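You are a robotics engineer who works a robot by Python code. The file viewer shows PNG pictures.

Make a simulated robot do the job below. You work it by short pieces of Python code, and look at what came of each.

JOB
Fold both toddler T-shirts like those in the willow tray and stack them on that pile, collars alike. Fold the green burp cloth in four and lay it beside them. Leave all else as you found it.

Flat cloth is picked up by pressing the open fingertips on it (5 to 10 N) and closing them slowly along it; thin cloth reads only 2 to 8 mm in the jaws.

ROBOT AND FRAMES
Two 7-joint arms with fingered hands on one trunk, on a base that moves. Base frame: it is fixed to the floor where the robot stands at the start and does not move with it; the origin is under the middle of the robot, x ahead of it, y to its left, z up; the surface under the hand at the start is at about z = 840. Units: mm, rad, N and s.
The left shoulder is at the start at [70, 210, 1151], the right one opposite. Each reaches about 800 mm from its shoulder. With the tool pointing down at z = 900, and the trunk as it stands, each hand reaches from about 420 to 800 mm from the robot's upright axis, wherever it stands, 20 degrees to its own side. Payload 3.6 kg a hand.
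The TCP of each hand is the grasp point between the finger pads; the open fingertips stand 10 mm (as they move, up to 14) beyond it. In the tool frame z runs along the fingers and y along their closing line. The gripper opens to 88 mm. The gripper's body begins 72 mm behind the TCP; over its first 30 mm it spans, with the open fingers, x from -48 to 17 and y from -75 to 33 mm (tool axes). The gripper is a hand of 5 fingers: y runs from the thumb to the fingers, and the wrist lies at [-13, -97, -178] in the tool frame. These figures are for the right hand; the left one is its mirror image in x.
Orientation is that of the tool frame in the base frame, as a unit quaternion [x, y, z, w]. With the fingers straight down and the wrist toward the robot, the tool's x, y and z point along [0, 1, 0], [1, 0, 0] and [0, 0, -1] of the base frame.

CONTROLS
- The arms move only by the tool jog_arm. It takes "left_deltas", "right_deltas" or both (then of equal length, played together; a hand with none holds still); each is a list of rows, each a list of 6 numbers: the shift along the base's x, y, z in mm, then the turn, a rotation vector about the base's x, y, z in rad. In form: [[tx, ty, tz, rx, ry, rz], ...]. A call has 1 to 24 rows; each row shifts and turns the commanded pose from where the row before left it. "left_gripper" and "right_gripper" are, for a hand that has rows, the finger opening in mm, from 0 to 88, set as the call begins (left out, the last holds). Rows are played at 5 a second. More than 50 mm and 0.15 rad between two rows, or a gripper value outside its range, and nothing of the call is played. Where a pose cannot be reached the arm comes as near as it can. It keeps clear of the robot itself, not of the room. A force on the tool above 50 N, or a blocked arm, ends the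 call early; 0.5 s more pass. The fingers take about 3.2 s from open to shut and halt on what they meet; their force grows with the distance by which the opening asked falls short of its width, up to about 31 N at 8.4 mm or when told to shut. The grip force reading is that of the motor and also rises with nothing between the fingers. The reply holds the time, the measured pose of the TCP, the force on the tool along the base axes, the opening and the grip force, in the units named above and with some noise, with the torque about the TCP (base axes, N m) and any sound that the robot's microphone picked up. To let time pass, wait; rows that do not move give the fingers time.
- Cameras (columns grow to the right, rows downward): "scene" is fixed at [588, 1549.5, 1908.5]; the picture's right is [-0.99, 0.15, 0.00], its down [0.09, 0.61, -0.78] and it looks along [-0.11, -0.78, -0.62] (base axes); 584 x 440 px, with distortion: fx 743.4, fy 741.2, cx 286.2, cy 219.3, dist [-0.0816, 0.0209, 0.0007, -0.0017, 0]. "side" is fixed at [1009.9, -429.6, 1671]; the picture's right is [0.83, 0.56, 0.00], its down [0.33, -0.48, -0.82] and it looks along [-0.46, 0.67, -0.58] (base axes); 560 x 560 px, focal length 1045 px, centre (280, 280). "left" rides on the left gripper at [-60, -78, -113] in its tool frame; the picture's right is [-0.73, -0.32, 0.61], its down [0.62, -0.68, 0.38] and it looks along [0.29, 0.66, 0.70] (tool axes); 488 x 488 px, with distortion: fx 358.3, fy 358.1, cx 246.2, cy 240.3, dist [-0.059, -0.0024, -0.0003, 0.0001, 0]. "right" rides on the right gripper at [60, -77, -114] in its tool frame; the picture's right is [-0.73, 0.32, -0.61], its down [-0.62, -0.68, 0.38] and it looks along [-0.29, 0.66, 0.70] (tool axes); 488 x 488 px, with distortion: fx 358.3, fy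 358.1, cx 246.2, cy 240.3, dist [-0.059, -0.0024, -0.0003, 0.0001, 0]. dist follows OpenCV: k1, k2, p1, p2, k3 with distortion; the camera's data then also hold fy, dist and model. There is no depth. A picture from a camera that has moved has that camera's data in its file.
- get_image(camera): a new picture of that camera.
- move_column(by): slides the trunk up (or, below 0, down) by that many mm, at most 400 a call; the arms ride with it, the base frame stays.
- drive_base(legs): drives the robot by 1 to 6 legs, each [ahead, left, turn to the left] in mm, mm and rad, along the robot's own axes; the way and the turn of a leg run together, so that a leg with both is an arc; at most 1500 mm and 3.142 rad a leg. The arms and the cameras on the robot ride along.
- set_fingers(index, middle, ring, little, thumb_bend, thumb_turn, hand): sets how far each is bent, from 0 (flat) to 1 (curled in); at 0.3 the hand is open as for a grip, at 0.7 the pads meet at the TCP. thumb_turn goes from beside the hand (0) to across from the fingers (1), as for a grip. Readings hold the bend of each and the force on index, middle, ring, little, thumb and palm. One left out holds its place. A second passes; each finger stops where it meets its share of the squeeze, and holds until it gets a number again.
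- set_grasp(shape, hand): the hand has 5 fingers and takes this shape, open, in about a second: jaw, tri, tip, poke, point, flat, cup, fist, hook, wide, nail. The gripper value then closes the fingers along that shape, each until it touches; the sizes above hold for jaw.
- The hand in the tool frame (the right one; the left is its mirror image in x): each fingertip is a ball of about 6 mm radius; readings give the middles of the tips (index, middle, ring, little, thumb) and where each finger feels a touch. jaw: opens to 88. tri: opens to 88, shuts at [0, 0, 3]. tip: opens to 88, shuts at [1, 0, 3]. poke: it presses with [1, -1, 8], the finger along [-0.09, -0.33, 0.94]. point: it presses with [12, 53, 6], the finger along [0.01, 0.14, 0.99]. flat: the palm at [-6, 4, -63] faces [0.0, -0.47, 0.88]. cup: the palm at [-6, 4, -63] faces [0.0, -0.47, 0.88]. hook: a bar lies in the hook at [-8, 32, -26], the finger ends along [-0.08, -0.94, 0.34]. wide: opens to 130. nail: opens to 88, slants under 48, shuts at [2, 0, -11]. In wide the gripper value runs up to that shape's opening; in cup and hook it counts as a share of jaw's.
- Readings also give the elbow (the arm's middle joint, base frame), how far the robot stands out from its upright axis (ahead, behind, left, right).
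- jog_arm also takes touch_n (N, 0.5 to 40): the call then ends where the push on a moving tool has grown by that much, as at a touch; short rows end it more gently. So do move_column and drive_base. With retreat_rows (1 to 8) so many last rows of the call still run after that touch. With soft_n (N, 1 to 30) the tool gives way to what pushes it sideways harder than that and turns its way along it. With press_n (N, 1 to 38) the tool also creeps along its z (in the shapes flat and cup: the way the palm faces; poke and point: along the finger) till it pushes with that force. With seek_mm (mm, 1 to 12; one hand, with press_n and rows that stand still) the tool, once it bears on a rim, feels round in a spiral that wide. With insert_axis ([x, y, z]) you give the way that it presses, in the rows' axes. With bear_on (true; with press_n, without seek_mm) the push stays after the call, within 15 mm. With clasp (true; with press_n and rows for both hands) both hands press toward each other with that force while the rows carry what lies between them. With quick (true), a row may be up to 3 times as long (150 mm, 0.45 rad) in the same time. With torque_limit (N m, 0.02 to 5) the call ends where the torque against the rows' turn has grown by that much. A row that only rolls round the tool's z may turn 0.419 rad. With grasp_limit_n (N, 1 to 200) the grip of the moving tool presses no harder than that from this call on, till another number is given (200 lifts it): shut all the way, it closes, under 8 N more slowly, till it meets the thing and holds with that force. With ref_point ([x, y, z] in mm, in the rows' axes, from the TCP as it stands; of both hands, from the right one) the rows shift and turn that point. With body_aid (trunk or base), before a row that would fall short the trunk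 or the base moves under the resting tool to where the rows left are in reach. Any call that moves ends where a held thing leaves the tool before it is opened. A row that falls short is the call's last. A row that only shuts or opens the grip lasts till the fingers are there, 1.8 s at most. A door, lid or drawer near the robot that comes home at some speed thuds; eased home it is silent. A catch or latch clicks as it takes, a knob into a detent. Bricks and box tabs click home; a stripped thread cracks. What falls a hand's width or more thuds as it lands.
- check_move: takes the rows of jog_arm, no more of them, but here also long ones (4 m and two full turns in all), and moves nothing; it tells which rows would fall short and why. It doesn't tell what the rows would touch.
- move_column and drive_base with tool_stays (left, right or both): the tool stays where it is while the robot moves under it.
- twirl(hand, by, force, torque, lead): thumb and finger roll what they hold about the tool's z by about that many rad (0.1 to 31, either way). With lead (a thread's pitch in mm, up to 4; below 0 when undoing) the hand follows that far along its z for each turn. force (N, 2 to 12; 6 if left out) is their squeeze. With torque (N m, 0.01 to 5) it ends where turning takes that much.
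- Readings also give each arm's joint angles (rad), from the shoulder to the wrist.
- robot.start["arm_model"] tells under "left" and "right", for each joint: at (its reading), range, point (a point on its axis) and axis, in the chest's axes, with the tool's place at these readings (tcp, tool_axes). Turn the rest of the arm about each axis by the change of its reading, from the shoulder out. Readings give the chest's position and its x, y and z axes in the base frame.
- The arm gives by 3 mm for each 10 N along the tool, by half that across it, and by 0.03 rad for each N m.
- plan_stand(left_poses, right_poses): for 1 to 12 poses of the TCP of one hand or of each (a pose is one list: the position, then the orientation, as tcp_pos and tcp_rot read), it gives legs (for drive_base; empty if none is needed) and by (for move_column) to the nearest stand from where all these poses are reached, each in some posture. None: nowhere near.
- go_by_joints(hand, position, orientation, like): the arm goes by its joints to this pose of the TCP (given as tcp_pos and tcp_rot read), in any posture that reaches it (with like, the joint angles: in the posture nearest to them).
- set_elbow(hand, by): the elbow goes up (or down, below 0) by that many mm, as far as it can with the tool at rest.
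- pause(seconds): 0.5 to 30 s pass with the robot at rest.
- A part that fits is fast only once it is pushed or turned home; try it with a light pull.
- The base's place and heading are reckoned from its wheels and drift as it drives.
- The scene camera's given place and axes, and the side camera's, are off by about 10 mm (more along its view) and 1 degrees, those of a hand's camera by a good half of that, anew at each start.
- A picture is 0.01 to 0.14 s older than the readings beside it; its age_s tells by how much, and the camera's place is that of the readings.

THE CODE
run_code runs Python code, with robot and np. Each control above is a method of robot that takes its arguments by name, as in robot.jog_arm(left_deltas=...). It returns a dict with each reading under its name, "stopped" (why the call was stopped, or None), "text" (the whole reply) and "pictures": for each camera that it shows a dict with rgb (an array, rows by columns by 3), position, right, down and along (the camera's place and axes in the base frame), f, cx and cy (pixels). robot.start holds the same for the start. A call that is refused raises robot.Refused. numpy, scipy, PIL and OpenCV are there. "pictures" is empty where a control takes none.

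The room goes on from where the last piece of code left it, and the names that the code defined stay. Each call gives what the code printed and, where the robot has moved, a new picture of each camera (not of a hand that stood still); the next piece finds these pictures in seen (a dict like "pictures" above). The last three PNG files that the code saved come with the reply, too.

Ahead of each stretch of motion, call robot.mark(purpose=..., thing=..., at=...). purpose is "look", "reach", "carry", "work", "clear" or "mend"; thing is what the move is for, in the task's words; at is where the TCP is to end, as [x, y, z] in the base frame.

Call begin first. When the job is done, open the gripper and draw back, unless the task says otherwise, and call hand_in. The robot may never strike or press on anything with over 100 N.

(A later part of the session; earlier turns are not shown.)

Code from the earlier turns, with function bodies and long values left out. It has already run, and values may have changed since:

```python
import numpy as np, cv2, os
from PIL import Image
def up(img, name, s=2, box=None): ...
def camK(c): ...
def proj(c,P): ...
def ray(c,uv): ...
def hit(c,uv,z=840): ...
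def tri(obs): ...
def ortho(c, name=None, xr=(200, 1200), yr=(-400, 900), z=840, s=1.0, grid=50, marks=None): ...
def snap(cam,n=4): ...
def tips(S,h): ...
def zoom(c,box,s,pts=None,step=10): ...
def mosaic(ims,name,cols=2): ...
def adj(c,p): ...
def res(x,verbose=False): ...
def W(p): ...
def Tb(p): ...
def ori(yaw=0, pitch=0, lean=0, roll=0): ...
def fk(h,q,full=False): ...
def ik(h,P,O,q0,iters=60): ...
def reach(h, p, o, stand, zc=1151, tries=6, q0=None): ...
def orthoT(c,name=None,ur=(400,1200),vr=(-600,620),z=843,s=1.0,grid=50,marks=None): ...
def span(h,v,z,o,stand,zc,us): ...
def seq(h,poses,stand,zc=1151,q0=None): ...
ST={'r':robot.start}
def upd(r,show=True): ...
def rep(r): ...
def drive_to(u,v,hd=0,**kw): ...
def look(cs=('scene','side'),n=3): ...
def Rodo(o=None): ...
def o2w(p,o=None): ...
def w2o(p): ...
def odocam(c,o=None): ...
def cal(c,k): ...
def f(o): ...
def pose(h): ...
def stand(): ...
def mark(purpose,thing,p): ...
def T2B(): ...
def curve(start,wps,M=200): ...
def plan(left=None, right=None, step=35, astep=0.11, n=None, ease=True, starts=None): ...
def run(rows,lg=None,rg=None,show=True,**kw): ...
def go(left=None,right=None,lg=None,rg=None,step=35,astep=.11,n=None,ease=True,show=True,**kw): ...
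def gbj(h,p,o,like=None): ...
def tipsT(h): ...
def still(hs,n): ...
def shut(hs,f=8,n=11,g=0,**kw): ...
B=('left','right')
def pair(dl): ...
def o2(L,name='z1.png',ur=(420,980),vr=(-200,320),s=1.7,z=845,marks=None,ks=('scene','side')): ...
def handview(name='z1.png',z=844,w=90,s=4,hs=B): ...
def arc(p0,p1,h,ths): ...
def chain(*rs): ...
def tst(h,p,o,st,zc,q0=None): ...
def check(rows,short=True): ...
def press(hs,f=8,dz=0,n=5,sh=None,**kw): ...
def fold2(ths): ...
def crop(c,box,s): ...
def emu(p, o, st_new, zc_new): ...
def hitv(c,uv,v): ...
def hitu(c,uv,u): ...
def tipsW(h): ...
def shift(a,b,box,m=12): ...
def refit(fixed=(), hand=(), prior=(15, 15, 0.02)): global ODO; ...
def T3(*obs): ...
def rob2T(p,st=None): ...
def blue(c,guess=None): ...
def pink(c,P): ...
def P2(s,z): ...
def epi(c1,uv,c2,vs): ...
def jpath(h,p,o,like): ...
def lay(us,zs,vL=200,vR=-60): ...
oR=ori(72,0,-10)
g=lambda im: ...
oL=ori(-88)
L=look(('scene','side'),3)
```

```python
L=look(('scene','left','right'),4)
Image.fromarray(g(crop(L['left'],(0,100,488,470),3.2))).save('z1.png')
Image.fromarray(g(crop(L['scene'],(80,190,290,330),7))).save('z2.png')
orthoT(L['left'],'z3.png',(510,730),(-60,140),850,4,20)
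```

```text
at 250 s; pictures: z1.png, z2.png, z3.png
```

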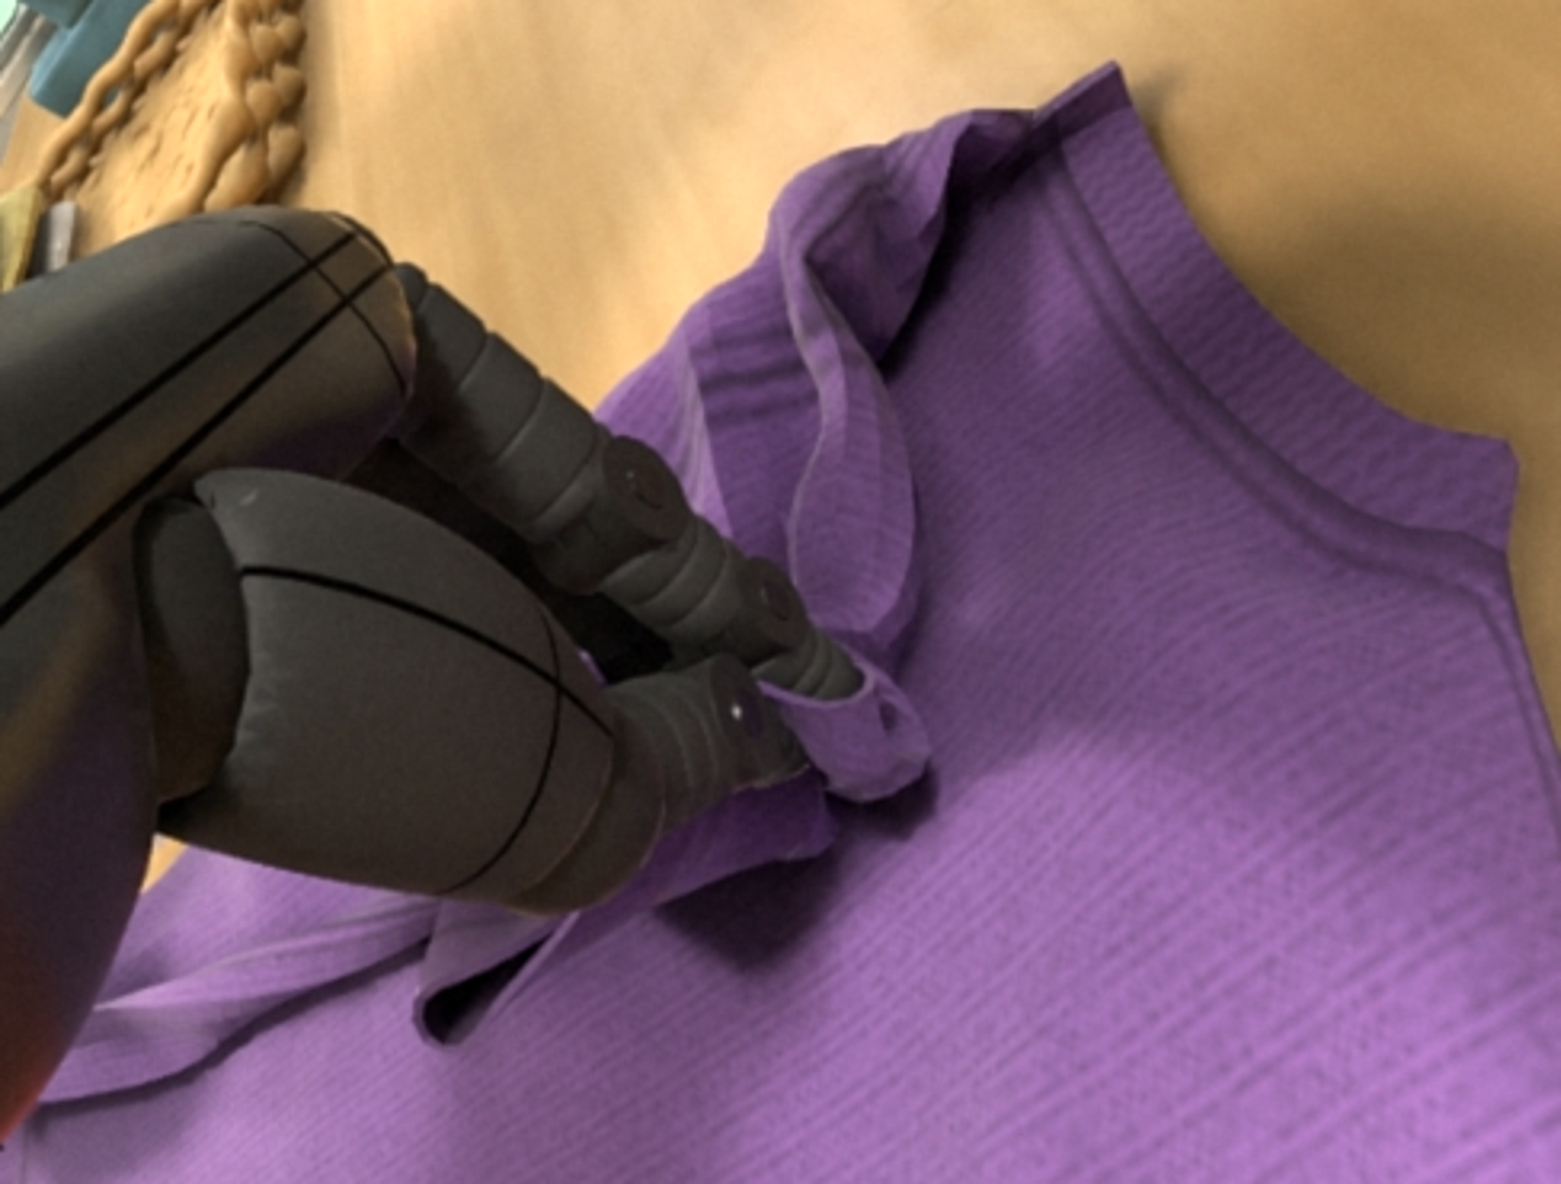

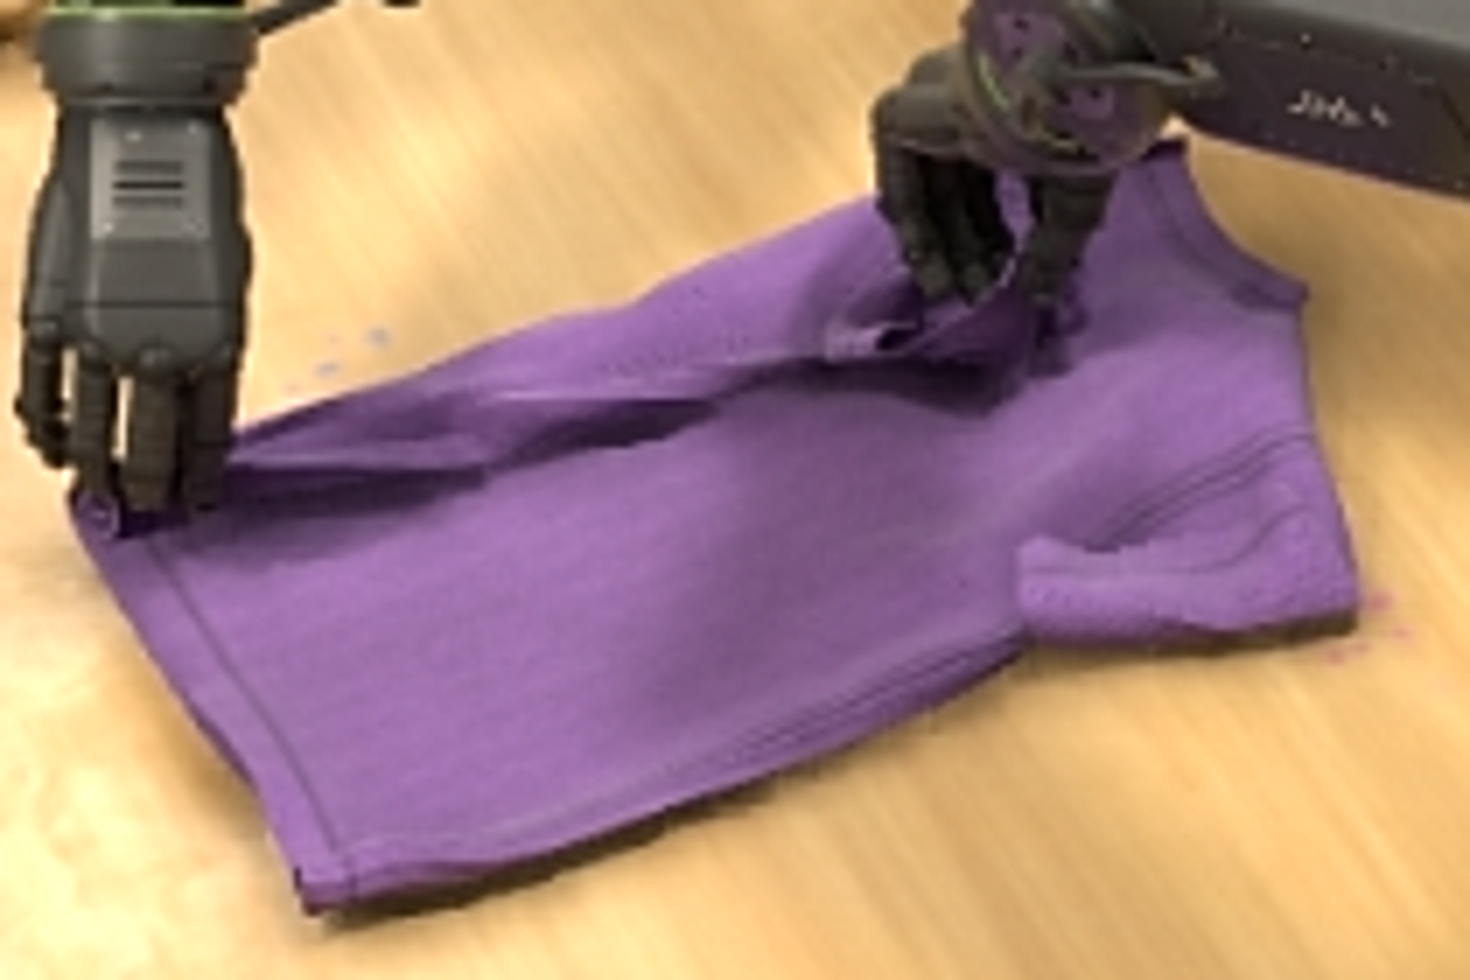

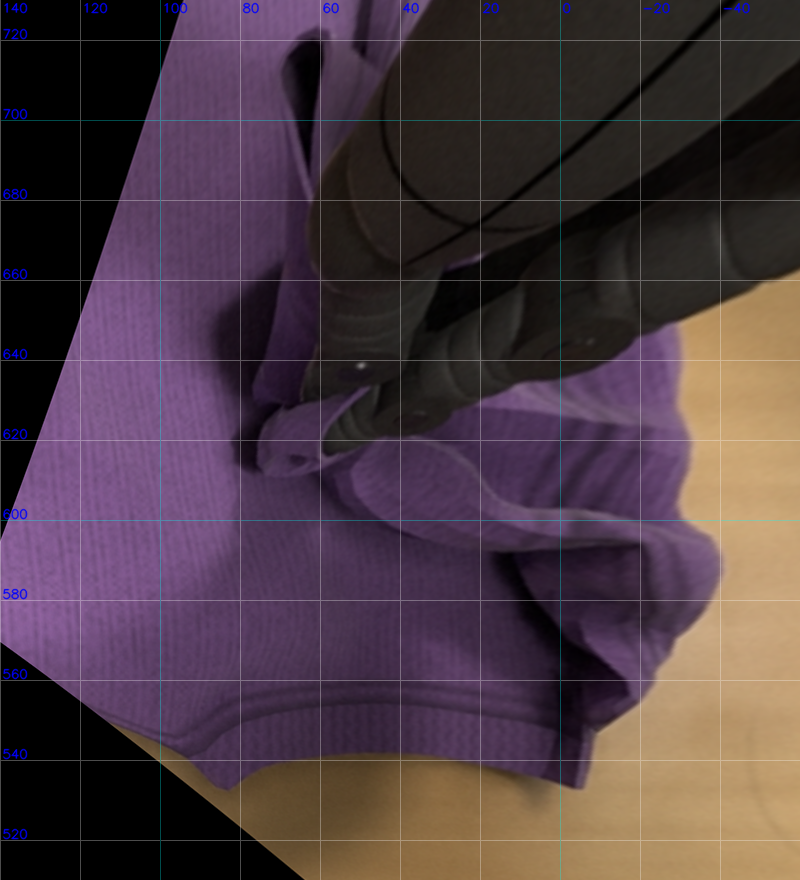

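```python
r=go(left=[([630,82,882],oL),([644,98,872],ori(-100))],right=[([884,19,867],oR),([885,22,865],oR)],step=12)
L=look(('scene','left','side'),3)
mosaic([g(crop(L['scene'],(80,190,290,330),4.5)),orthoT(L['left'],None,(510,730),(-60,160),850,3,20)],'z1.png')
```

```text
t 251.7 stopped: None stand [174.7  44.6   0.7] chest z 1131.5
  left [643.6  98.2 871.3] y [-0.17 -0.99  0.  ] z [-0. -0. -1.] open 0.0 grip 30.8 F [-0.4 -0.2  0.8] ff [0.0, 0.0, 0.0, 0.1, 0.0, 0.0] q [ 1.54  0.67 -1.78  1.71  2.03 -0.89 -0.93]
  right [885.   21.5 864.3] y [ 0.31  0.95 -0.  ] z [ 0.16 -0.05 -0.98] open 0.0 grip 31.0 F [-0.2  0.5  1.2] ff [0.0, 0.0, 0.0, 0.1, 0.1, 0.0] q [ 1.41 -0.05 -1.48  0.23  1.95 -0.98 -1.21]
at 252 s; pictures: scene, right, left, side, z1.png
```

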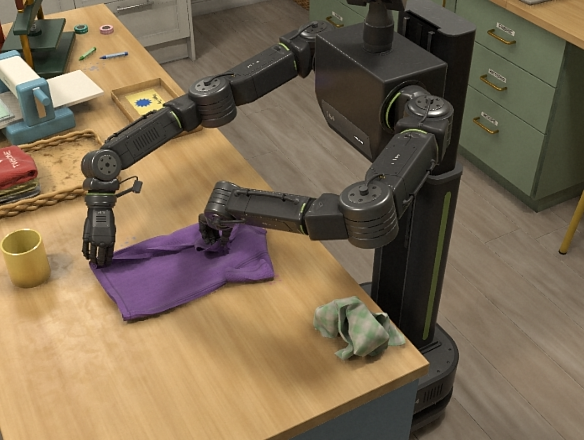

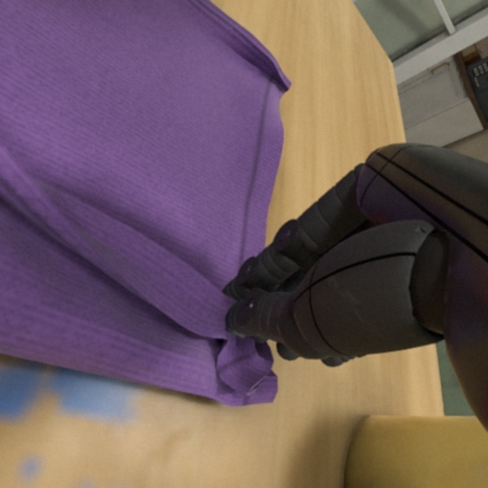

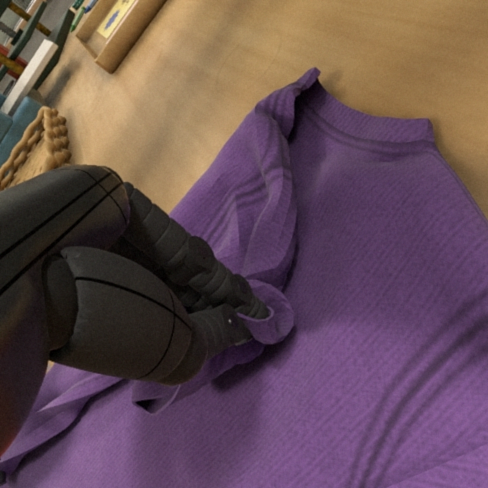

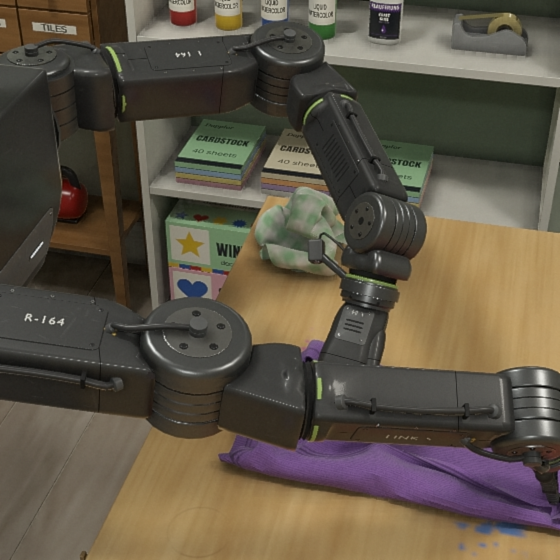

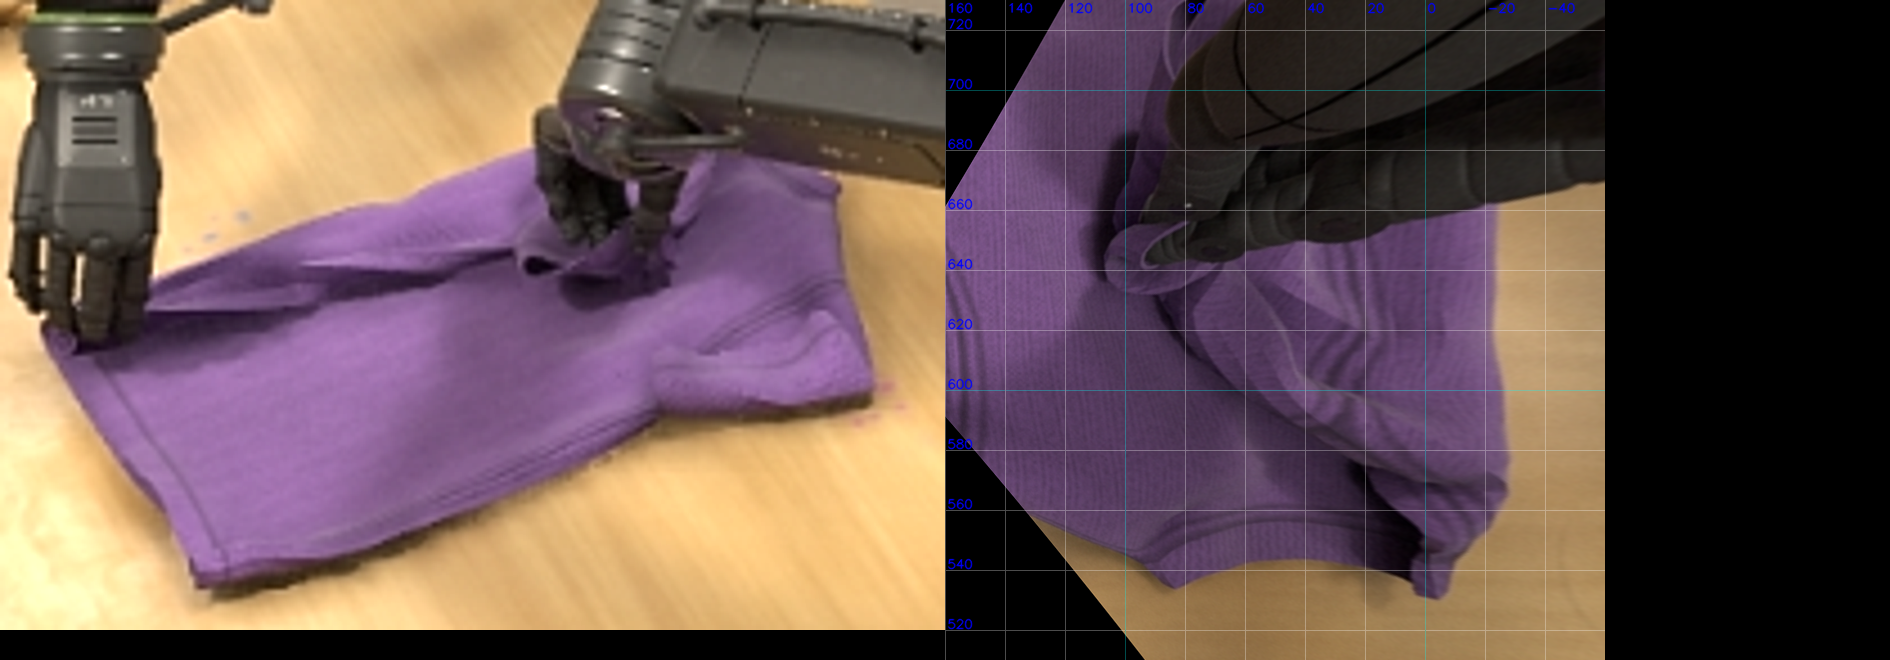

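```python
L=look(('scene','side','left','right'))
o2(L,'z1.png',ur=(420,1000),vr=(-150,560),s=1.35)
mosaic([L['left']['rgb'],L['right']['rgb']],'z2.png')
mosaic([crop(L['scene'],(0,0,584,440),1.6),crop(L['side'],(0,0,560,560),1.257)],'z3.png')
rep(ST['r'])
```

```text
t 251.7 stopped: None stand [174.7  44.6   0.7] chest z 1131.5
  left [643.6  98.2 871.3] y [-0.17 -0.99  0.  ] z [-0. -0. -1.] open 0.0 grip 30.8 F [-0.4 -0.2  0.8] ff [0.0, 0.0, 0.0, 0.1, 0.0, 0.0] q [ 1.54  0.67 -1.78  1.71  2.03 -0.89 -0.93]
  right [885.   21.5 864.3] y [ 0.31  0.95 -0.  ] z [ 0.16 -0.05 -0.98] open 0.0 grip 31.0 F [-0.2  0.5  1.2] ff [0.0, 0.0, 0.0, 0.1, 0.1, 0.0] q [ 1.41 -0.05 -1.48  0.23  1.95 -0.98 -1.21]
at 252 s; pictures: z1.png, z2.png, z3.png
```

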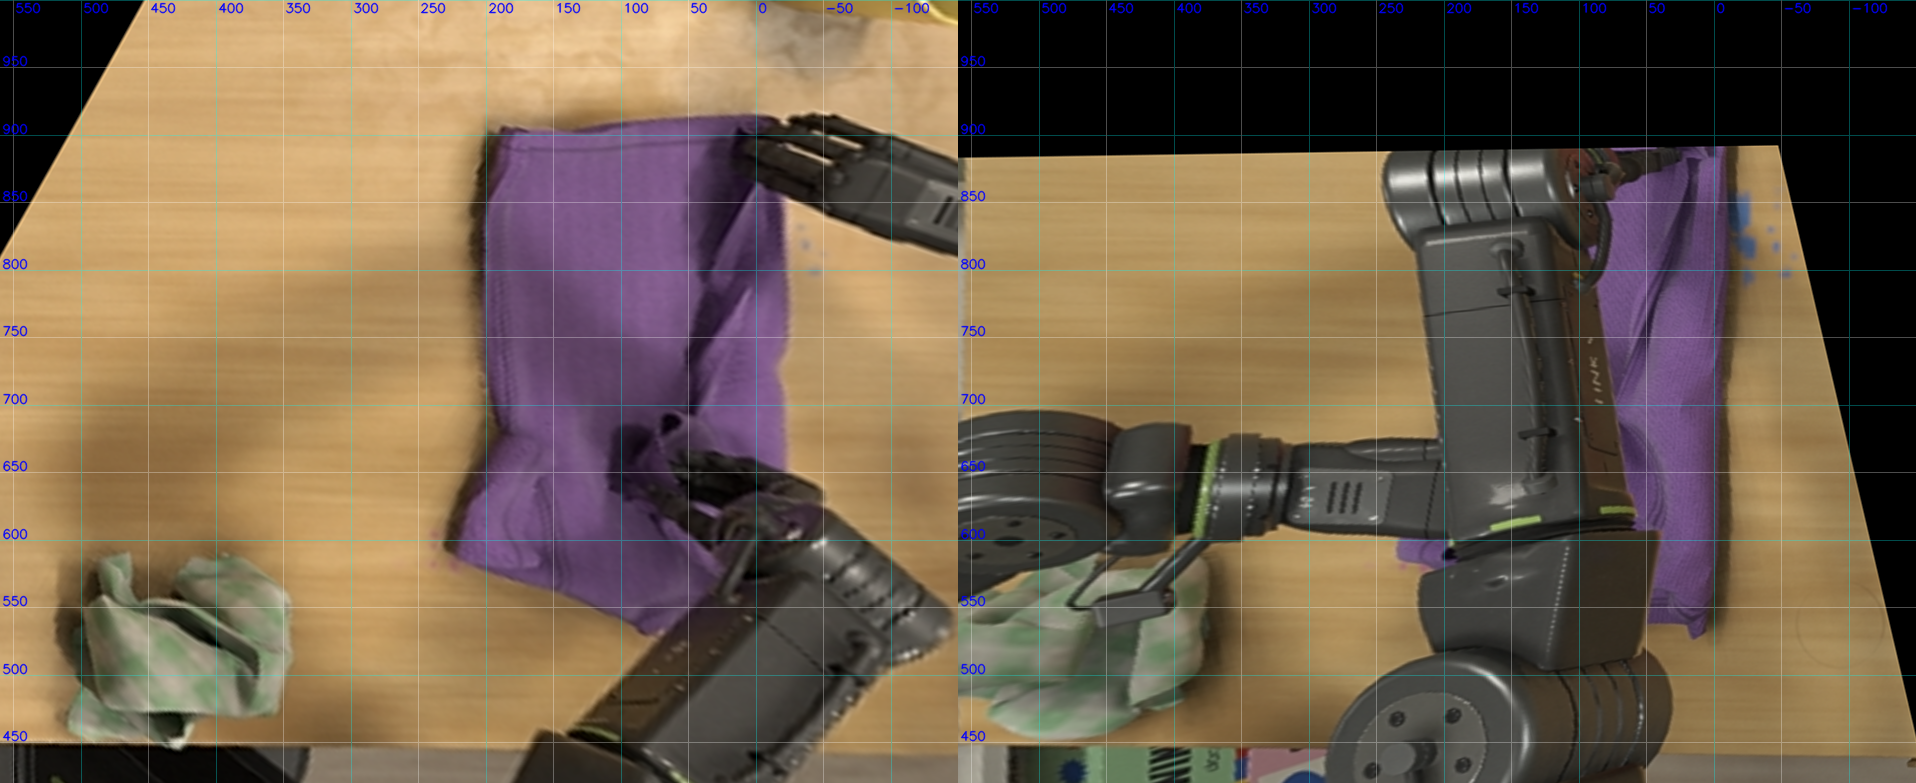

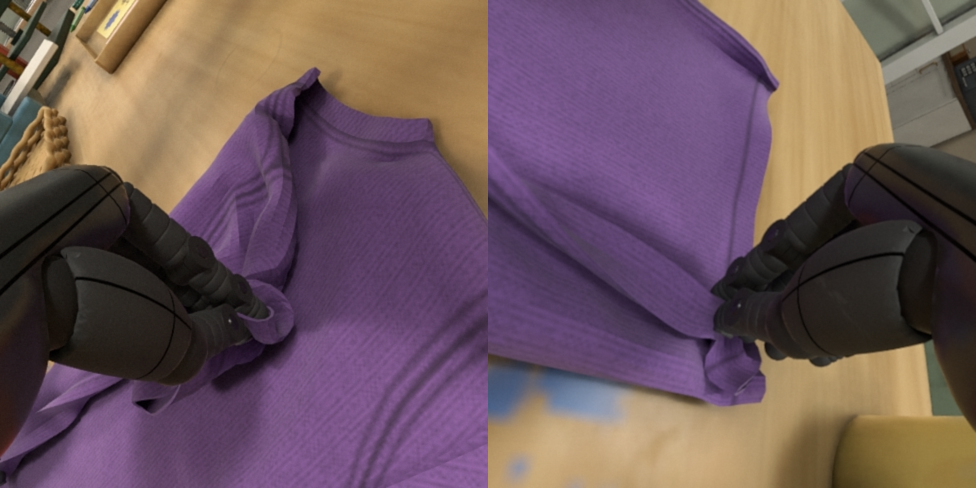

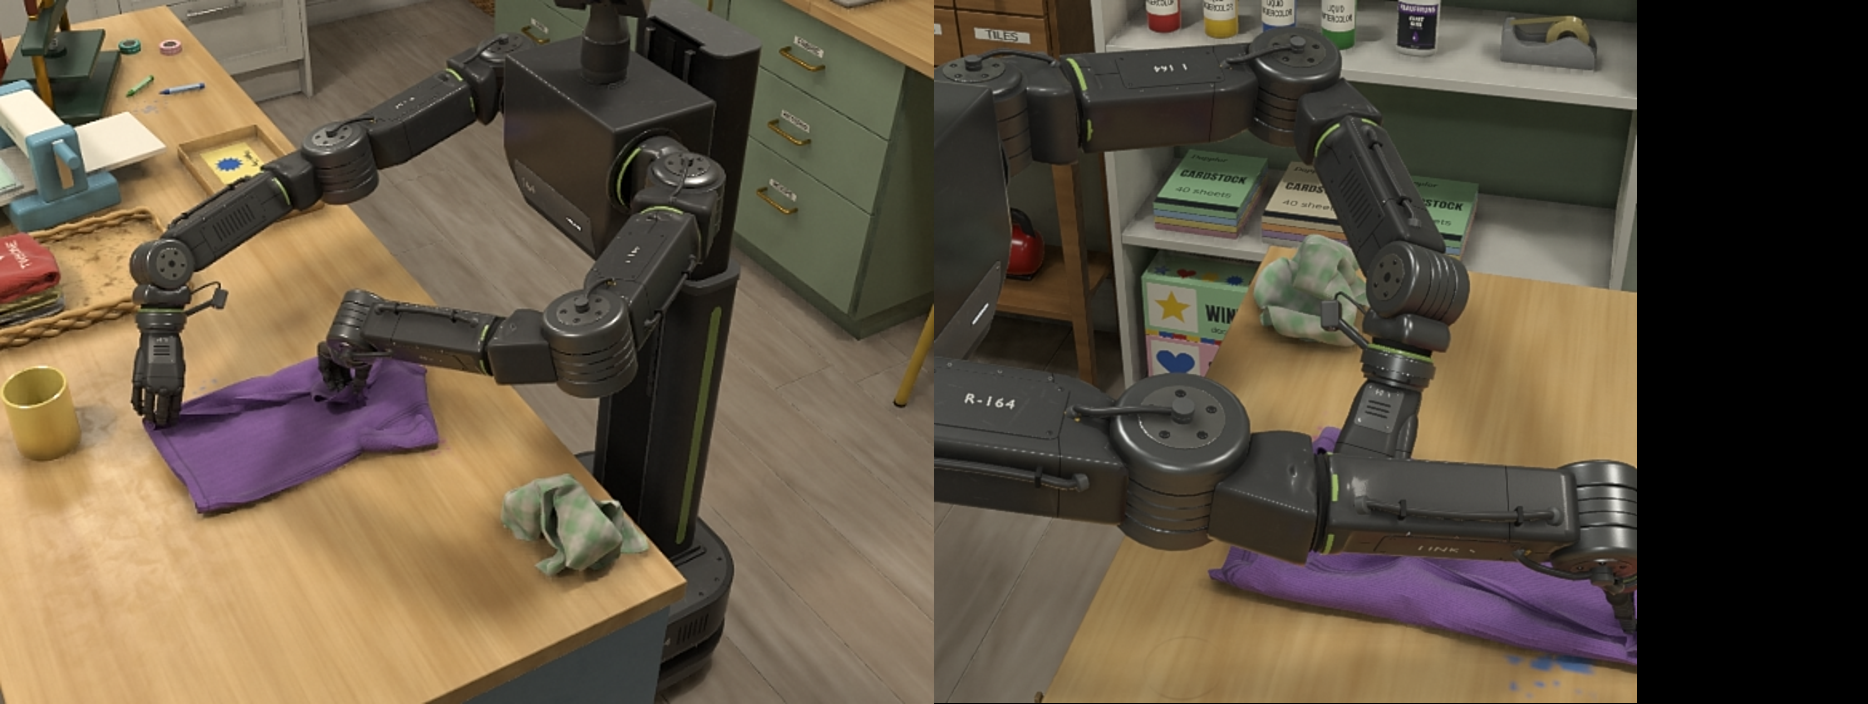

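```python
mosaic([g(crop(L['right'],(130,230,330,430),4)),g(crop(L['left'],(100,220,340,460),3.333))],'z1.png')
handview('z2.png',z=848,w=110,s=4)
mosaic([g(crop(L['scene'],(70,210,290,330),7))],'z3.png')
```

```text
at 252 s; pictures: z1.png, z2.png
```

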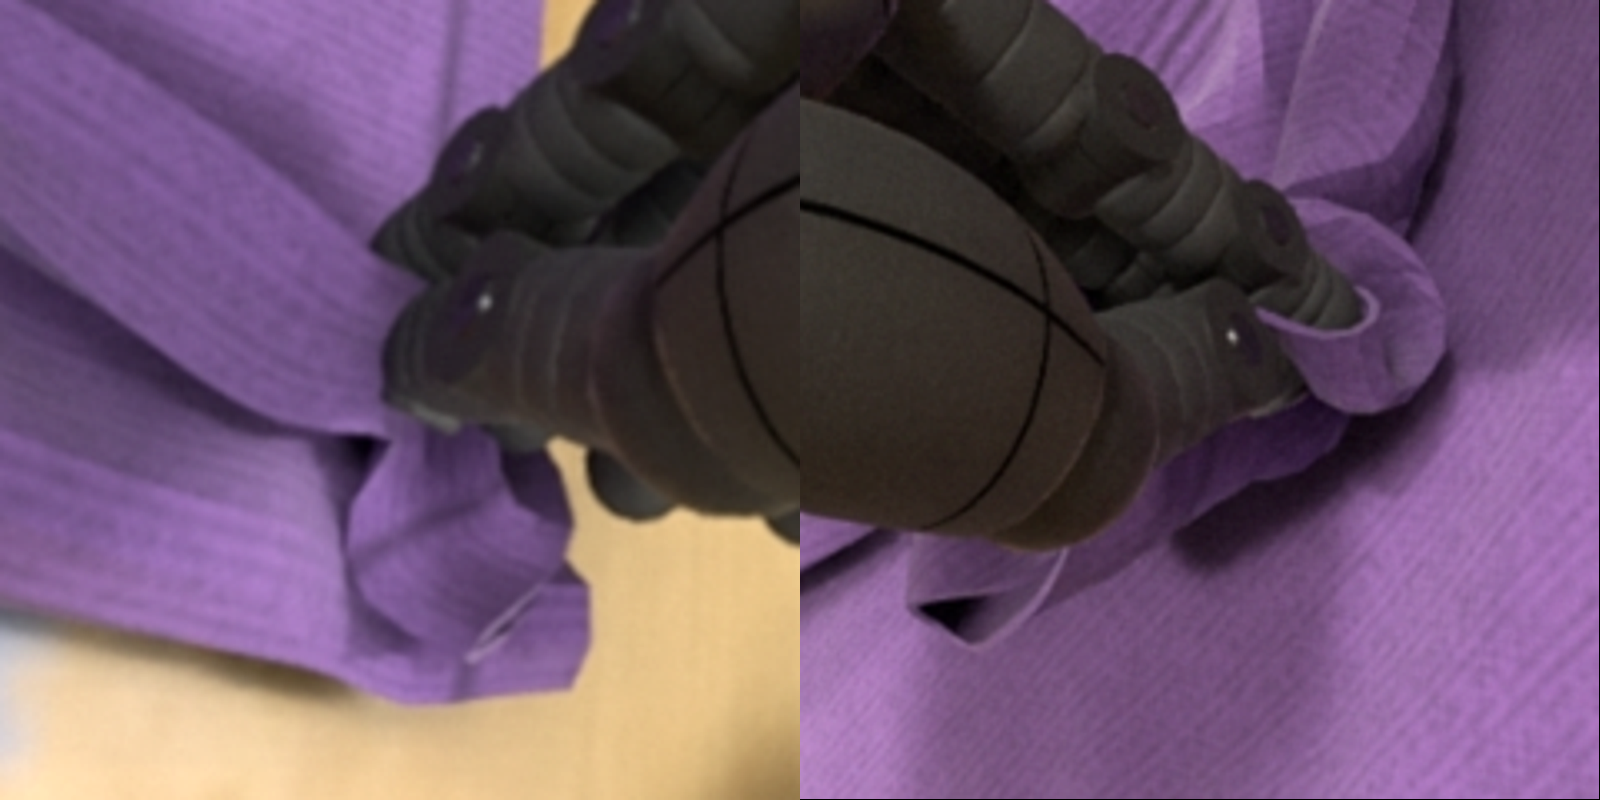

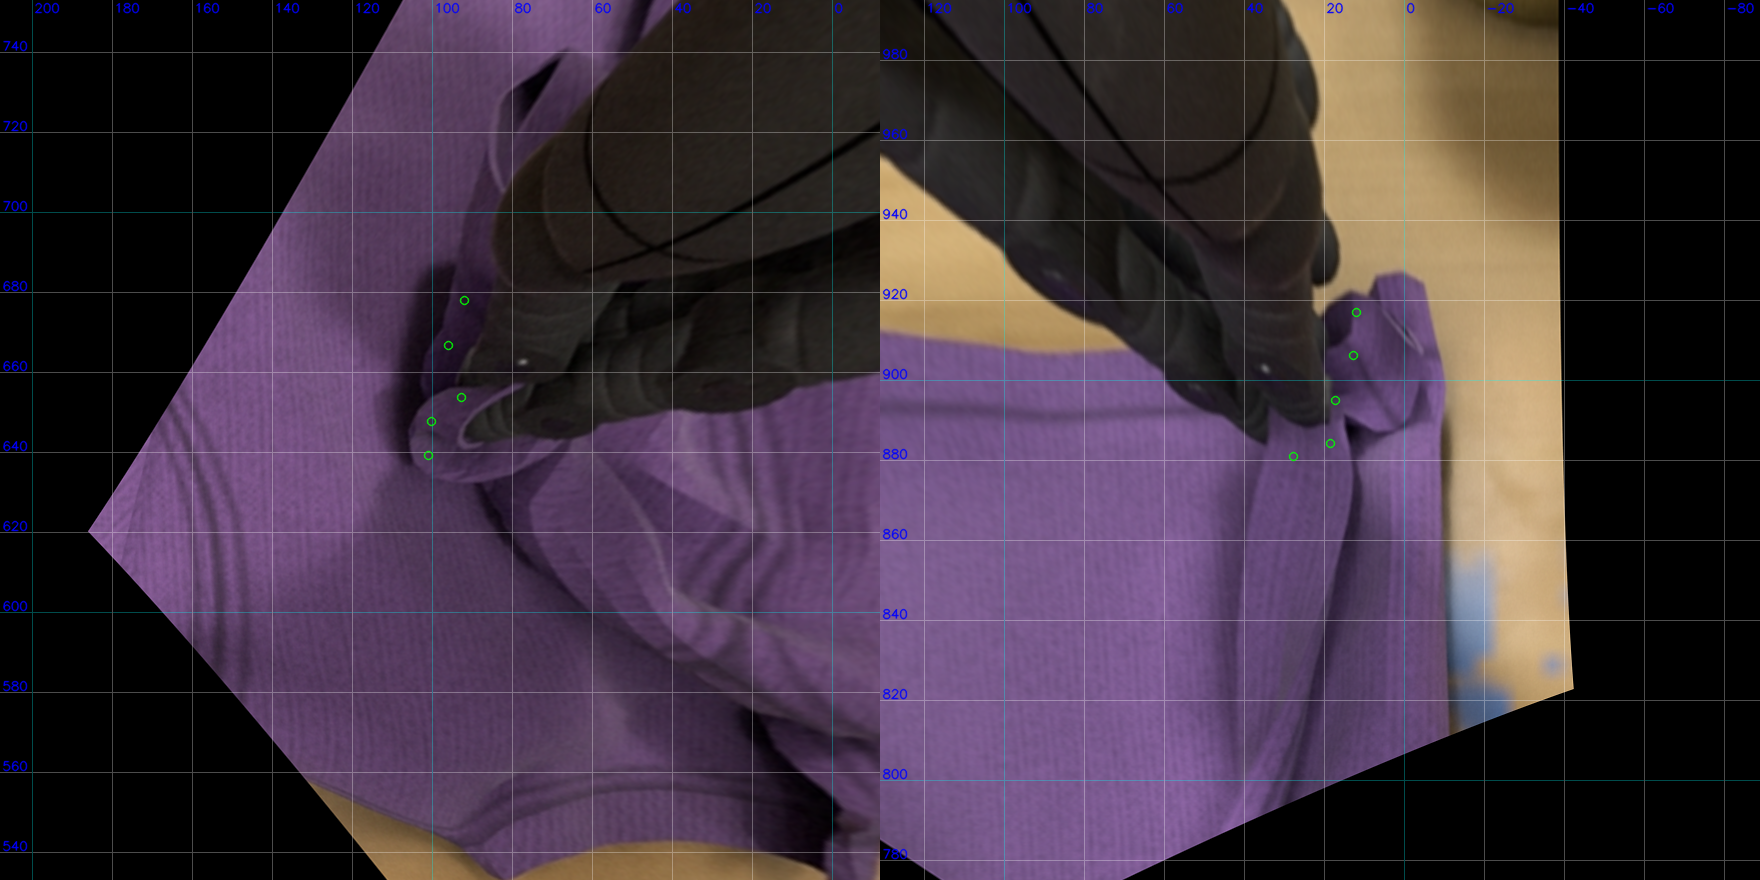

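```python
r1=plan(left=[((645,112,872),ori(-100))],right=[((884,35,865),ori(72,0,-10))],n=5,ease=False)
r2=plan(left=[((648,126,888),ori(-100)),((668,165,932),ori(-95))],right=[((879,47,881),ori(72,0,-10)),((850,48,925),ori(74,0,-8))],step=22,ease=False,
        starts={'left':(np.array([645,112,872.]),ori(-100)),'right':(np.array([884,35,865.]),ori(72,0,-10))})
rows=chain(r1,r2)
if check(rows):
    mark('clear','purple T-shirt',(668,165,932))
    run(rows,lg=30,rg=30)
    L=look(('scene','side','left','right'))
    o2(L,'z1.png',ur=(480,960),vr=(-100,300),s=2.2)
```

```text
rows 9 every row is in reach
t 254.9 stopped: None stand [174.7  44.6   0.7] chest z 1130.6
  left [668.  164.9 931.7] y [-0.1 -1.   0. ] z [ 0. -0. -1.] open 29.2 grip 0.2 F [-0.9 -0.5  0.1] ff [0.0, 0.0, 0.0, 0.0, 0.0, 0.0] q [ 1.65  0.82 -1.74  1.69  2.14 -1.04 -0.99]
  right [851.   47.9 925.9] y [0.27 0.96 0.  ] z [ 0.14 -0.04 -0.99] open 29.2 grip 0.0 F [-0.9 -0.4  0.6] ff [0.0, 0.0, 0.0, 0.0, 0.1, 0.0] q [ 1.52  0.17 -1.55  0.79  1.88 -0.97 -0.83]
at 255 s; pictures: scene, right, left, side, z1.png
```

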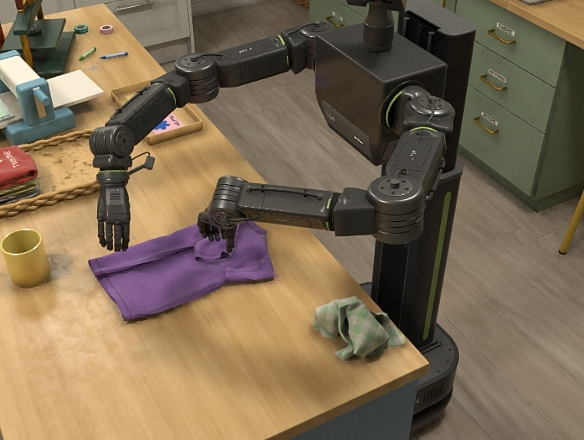

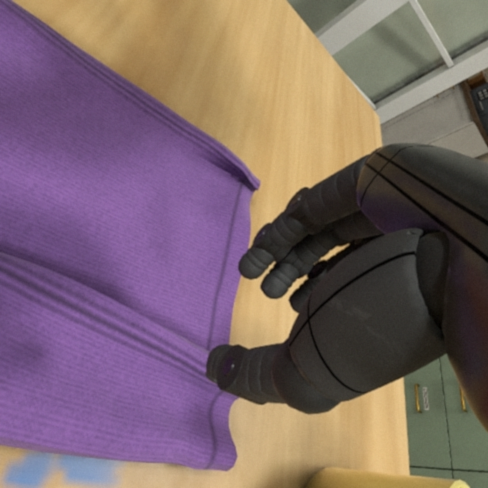

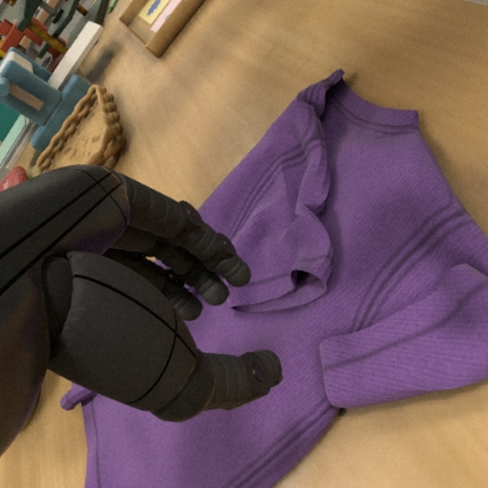

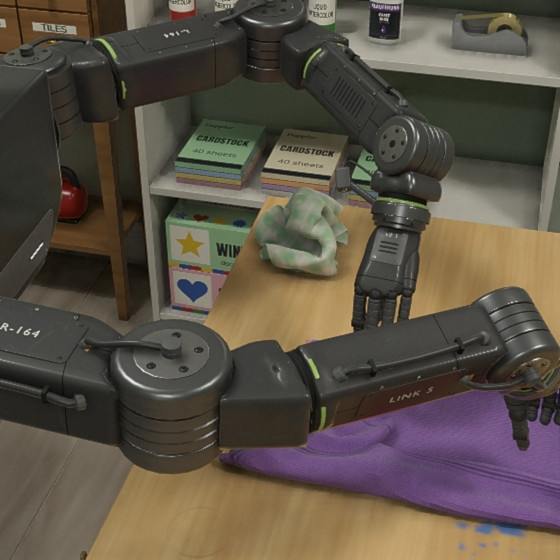

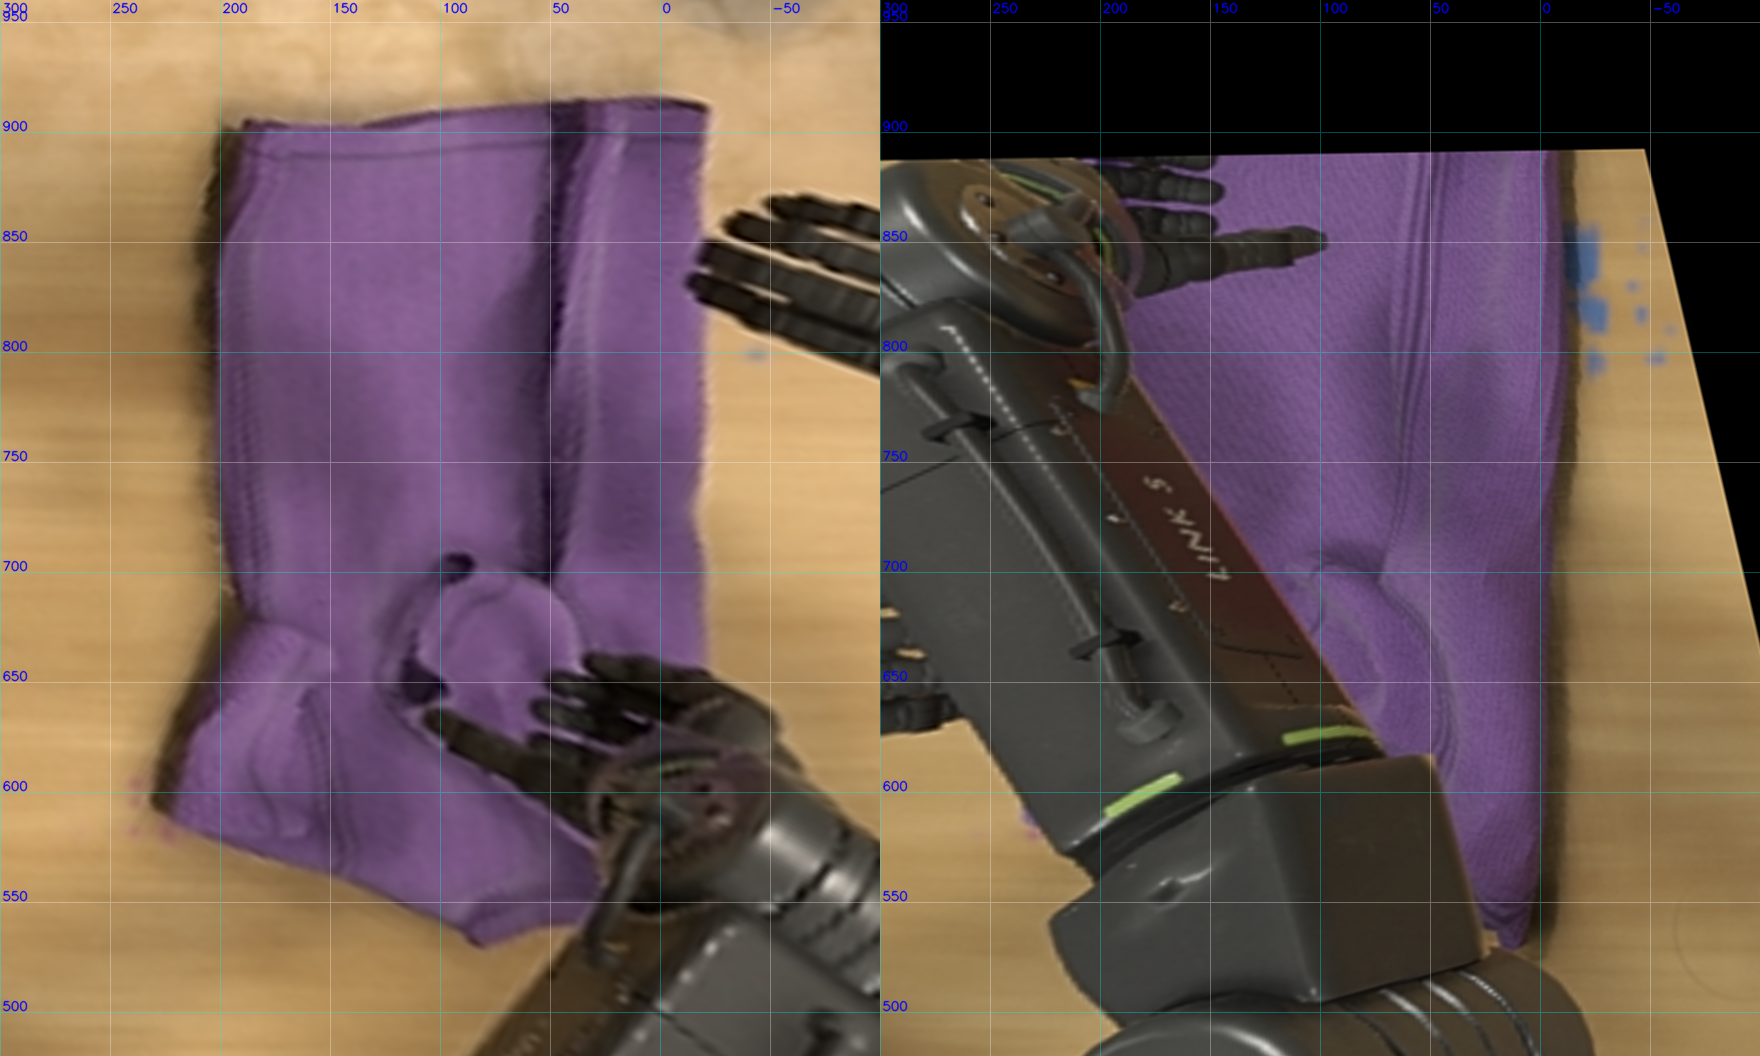

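```python
mosaic([g(orthoT(L['left'],None,(510,730),(-30,260),850,3.2,20)),g(orthoT(L['right'],None,(720,940),(-30,260),848,3.2,20))],'z1.png')
mosaic([zoom(L['scene'],(100,280,160,330),12),zoom(L['right'],(200,130,290,205),8)],'z2.png')
```

```text
at 255 s; pictures: z1.png, z2.png
```

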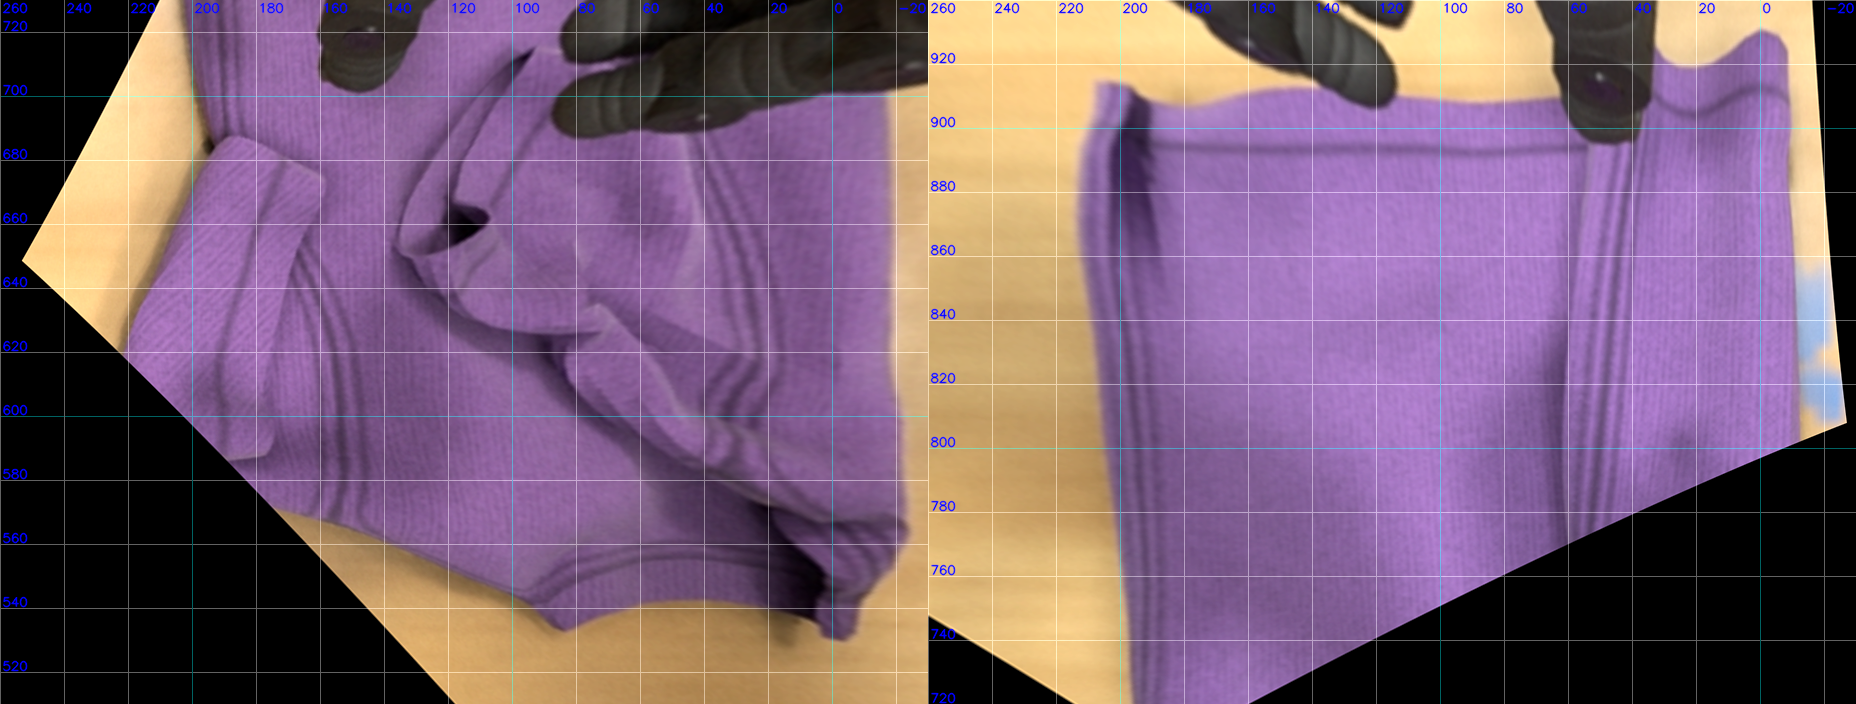

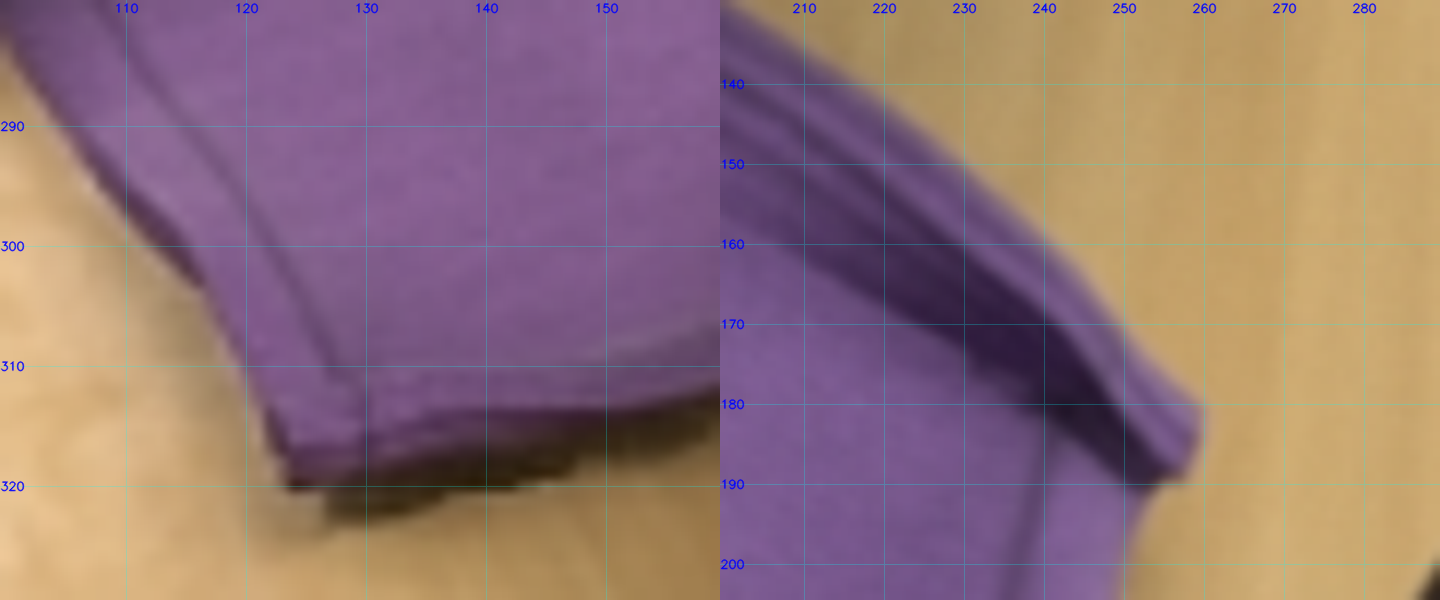

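```python
print(T3((L['scene'],(123.5,316)),(L['right'],(258,187))),T3((L['scene'],(123.5,320)),(L['right'],(259,181))))
oLh=ori(-74,0,10); oRs=ori(78)
rows=plan(left=[((740,200,938),ori(-86,0,4)),((840,190,915),ori(-78,0,9)),((884,180,878),oLh)],
          right=[((760,30,935),ori(76,0,-4)),((640,110,930),oRs),((603,208,880),oRs)],step=38)
if check(rows):
    mark('reach','purple T-shirt',(884,180,878))
    run(rows,lg=31,rg=34)
    handview('z1.png',z=850,w=100,s=4)
    L=look(); o2(L,'z2.png',ur=(480,960),vr=(-100,300),s=2.2)
```

```text
([905.0, 189.0, 857.0], [0.4, 0.4]) ([907.0, 198.0, 855.0], [0.4, 0.4])
rows 12 every row is in reach
t 258.8 stopped: None stand [174.7  44.6   0.7] chest z 1131.3
  left [883.6 179.7 878.1] y [ 0.28 -0.96 -0.  ] z [ 0.17  0.05 -0.98] open 29.2 grip 0.1 F [-0.6 -0.1 -0.3] ff [0.1, 0.0, 0.0, 0.0, 0.0, 0.0] q [ 1.45  0.24 -1.6   0.47  2.13 -1.04 -1.32]
  right [601.8 207.6 880.1] y [0.21 0.98 0.  ] z [ 0.  0. -1.] open 32.4 grip 0.1 F [ 0.7 -0.2  0.6] ff [0.1, 0.1, 0.0, 0.1, 0.0, 0.0] q [ 1.51  0.13 -1.73  1.66  1.32 -0.78  0.28]
at 259 s; pictures: scene, right, left, side, z1.png, z2.png
```

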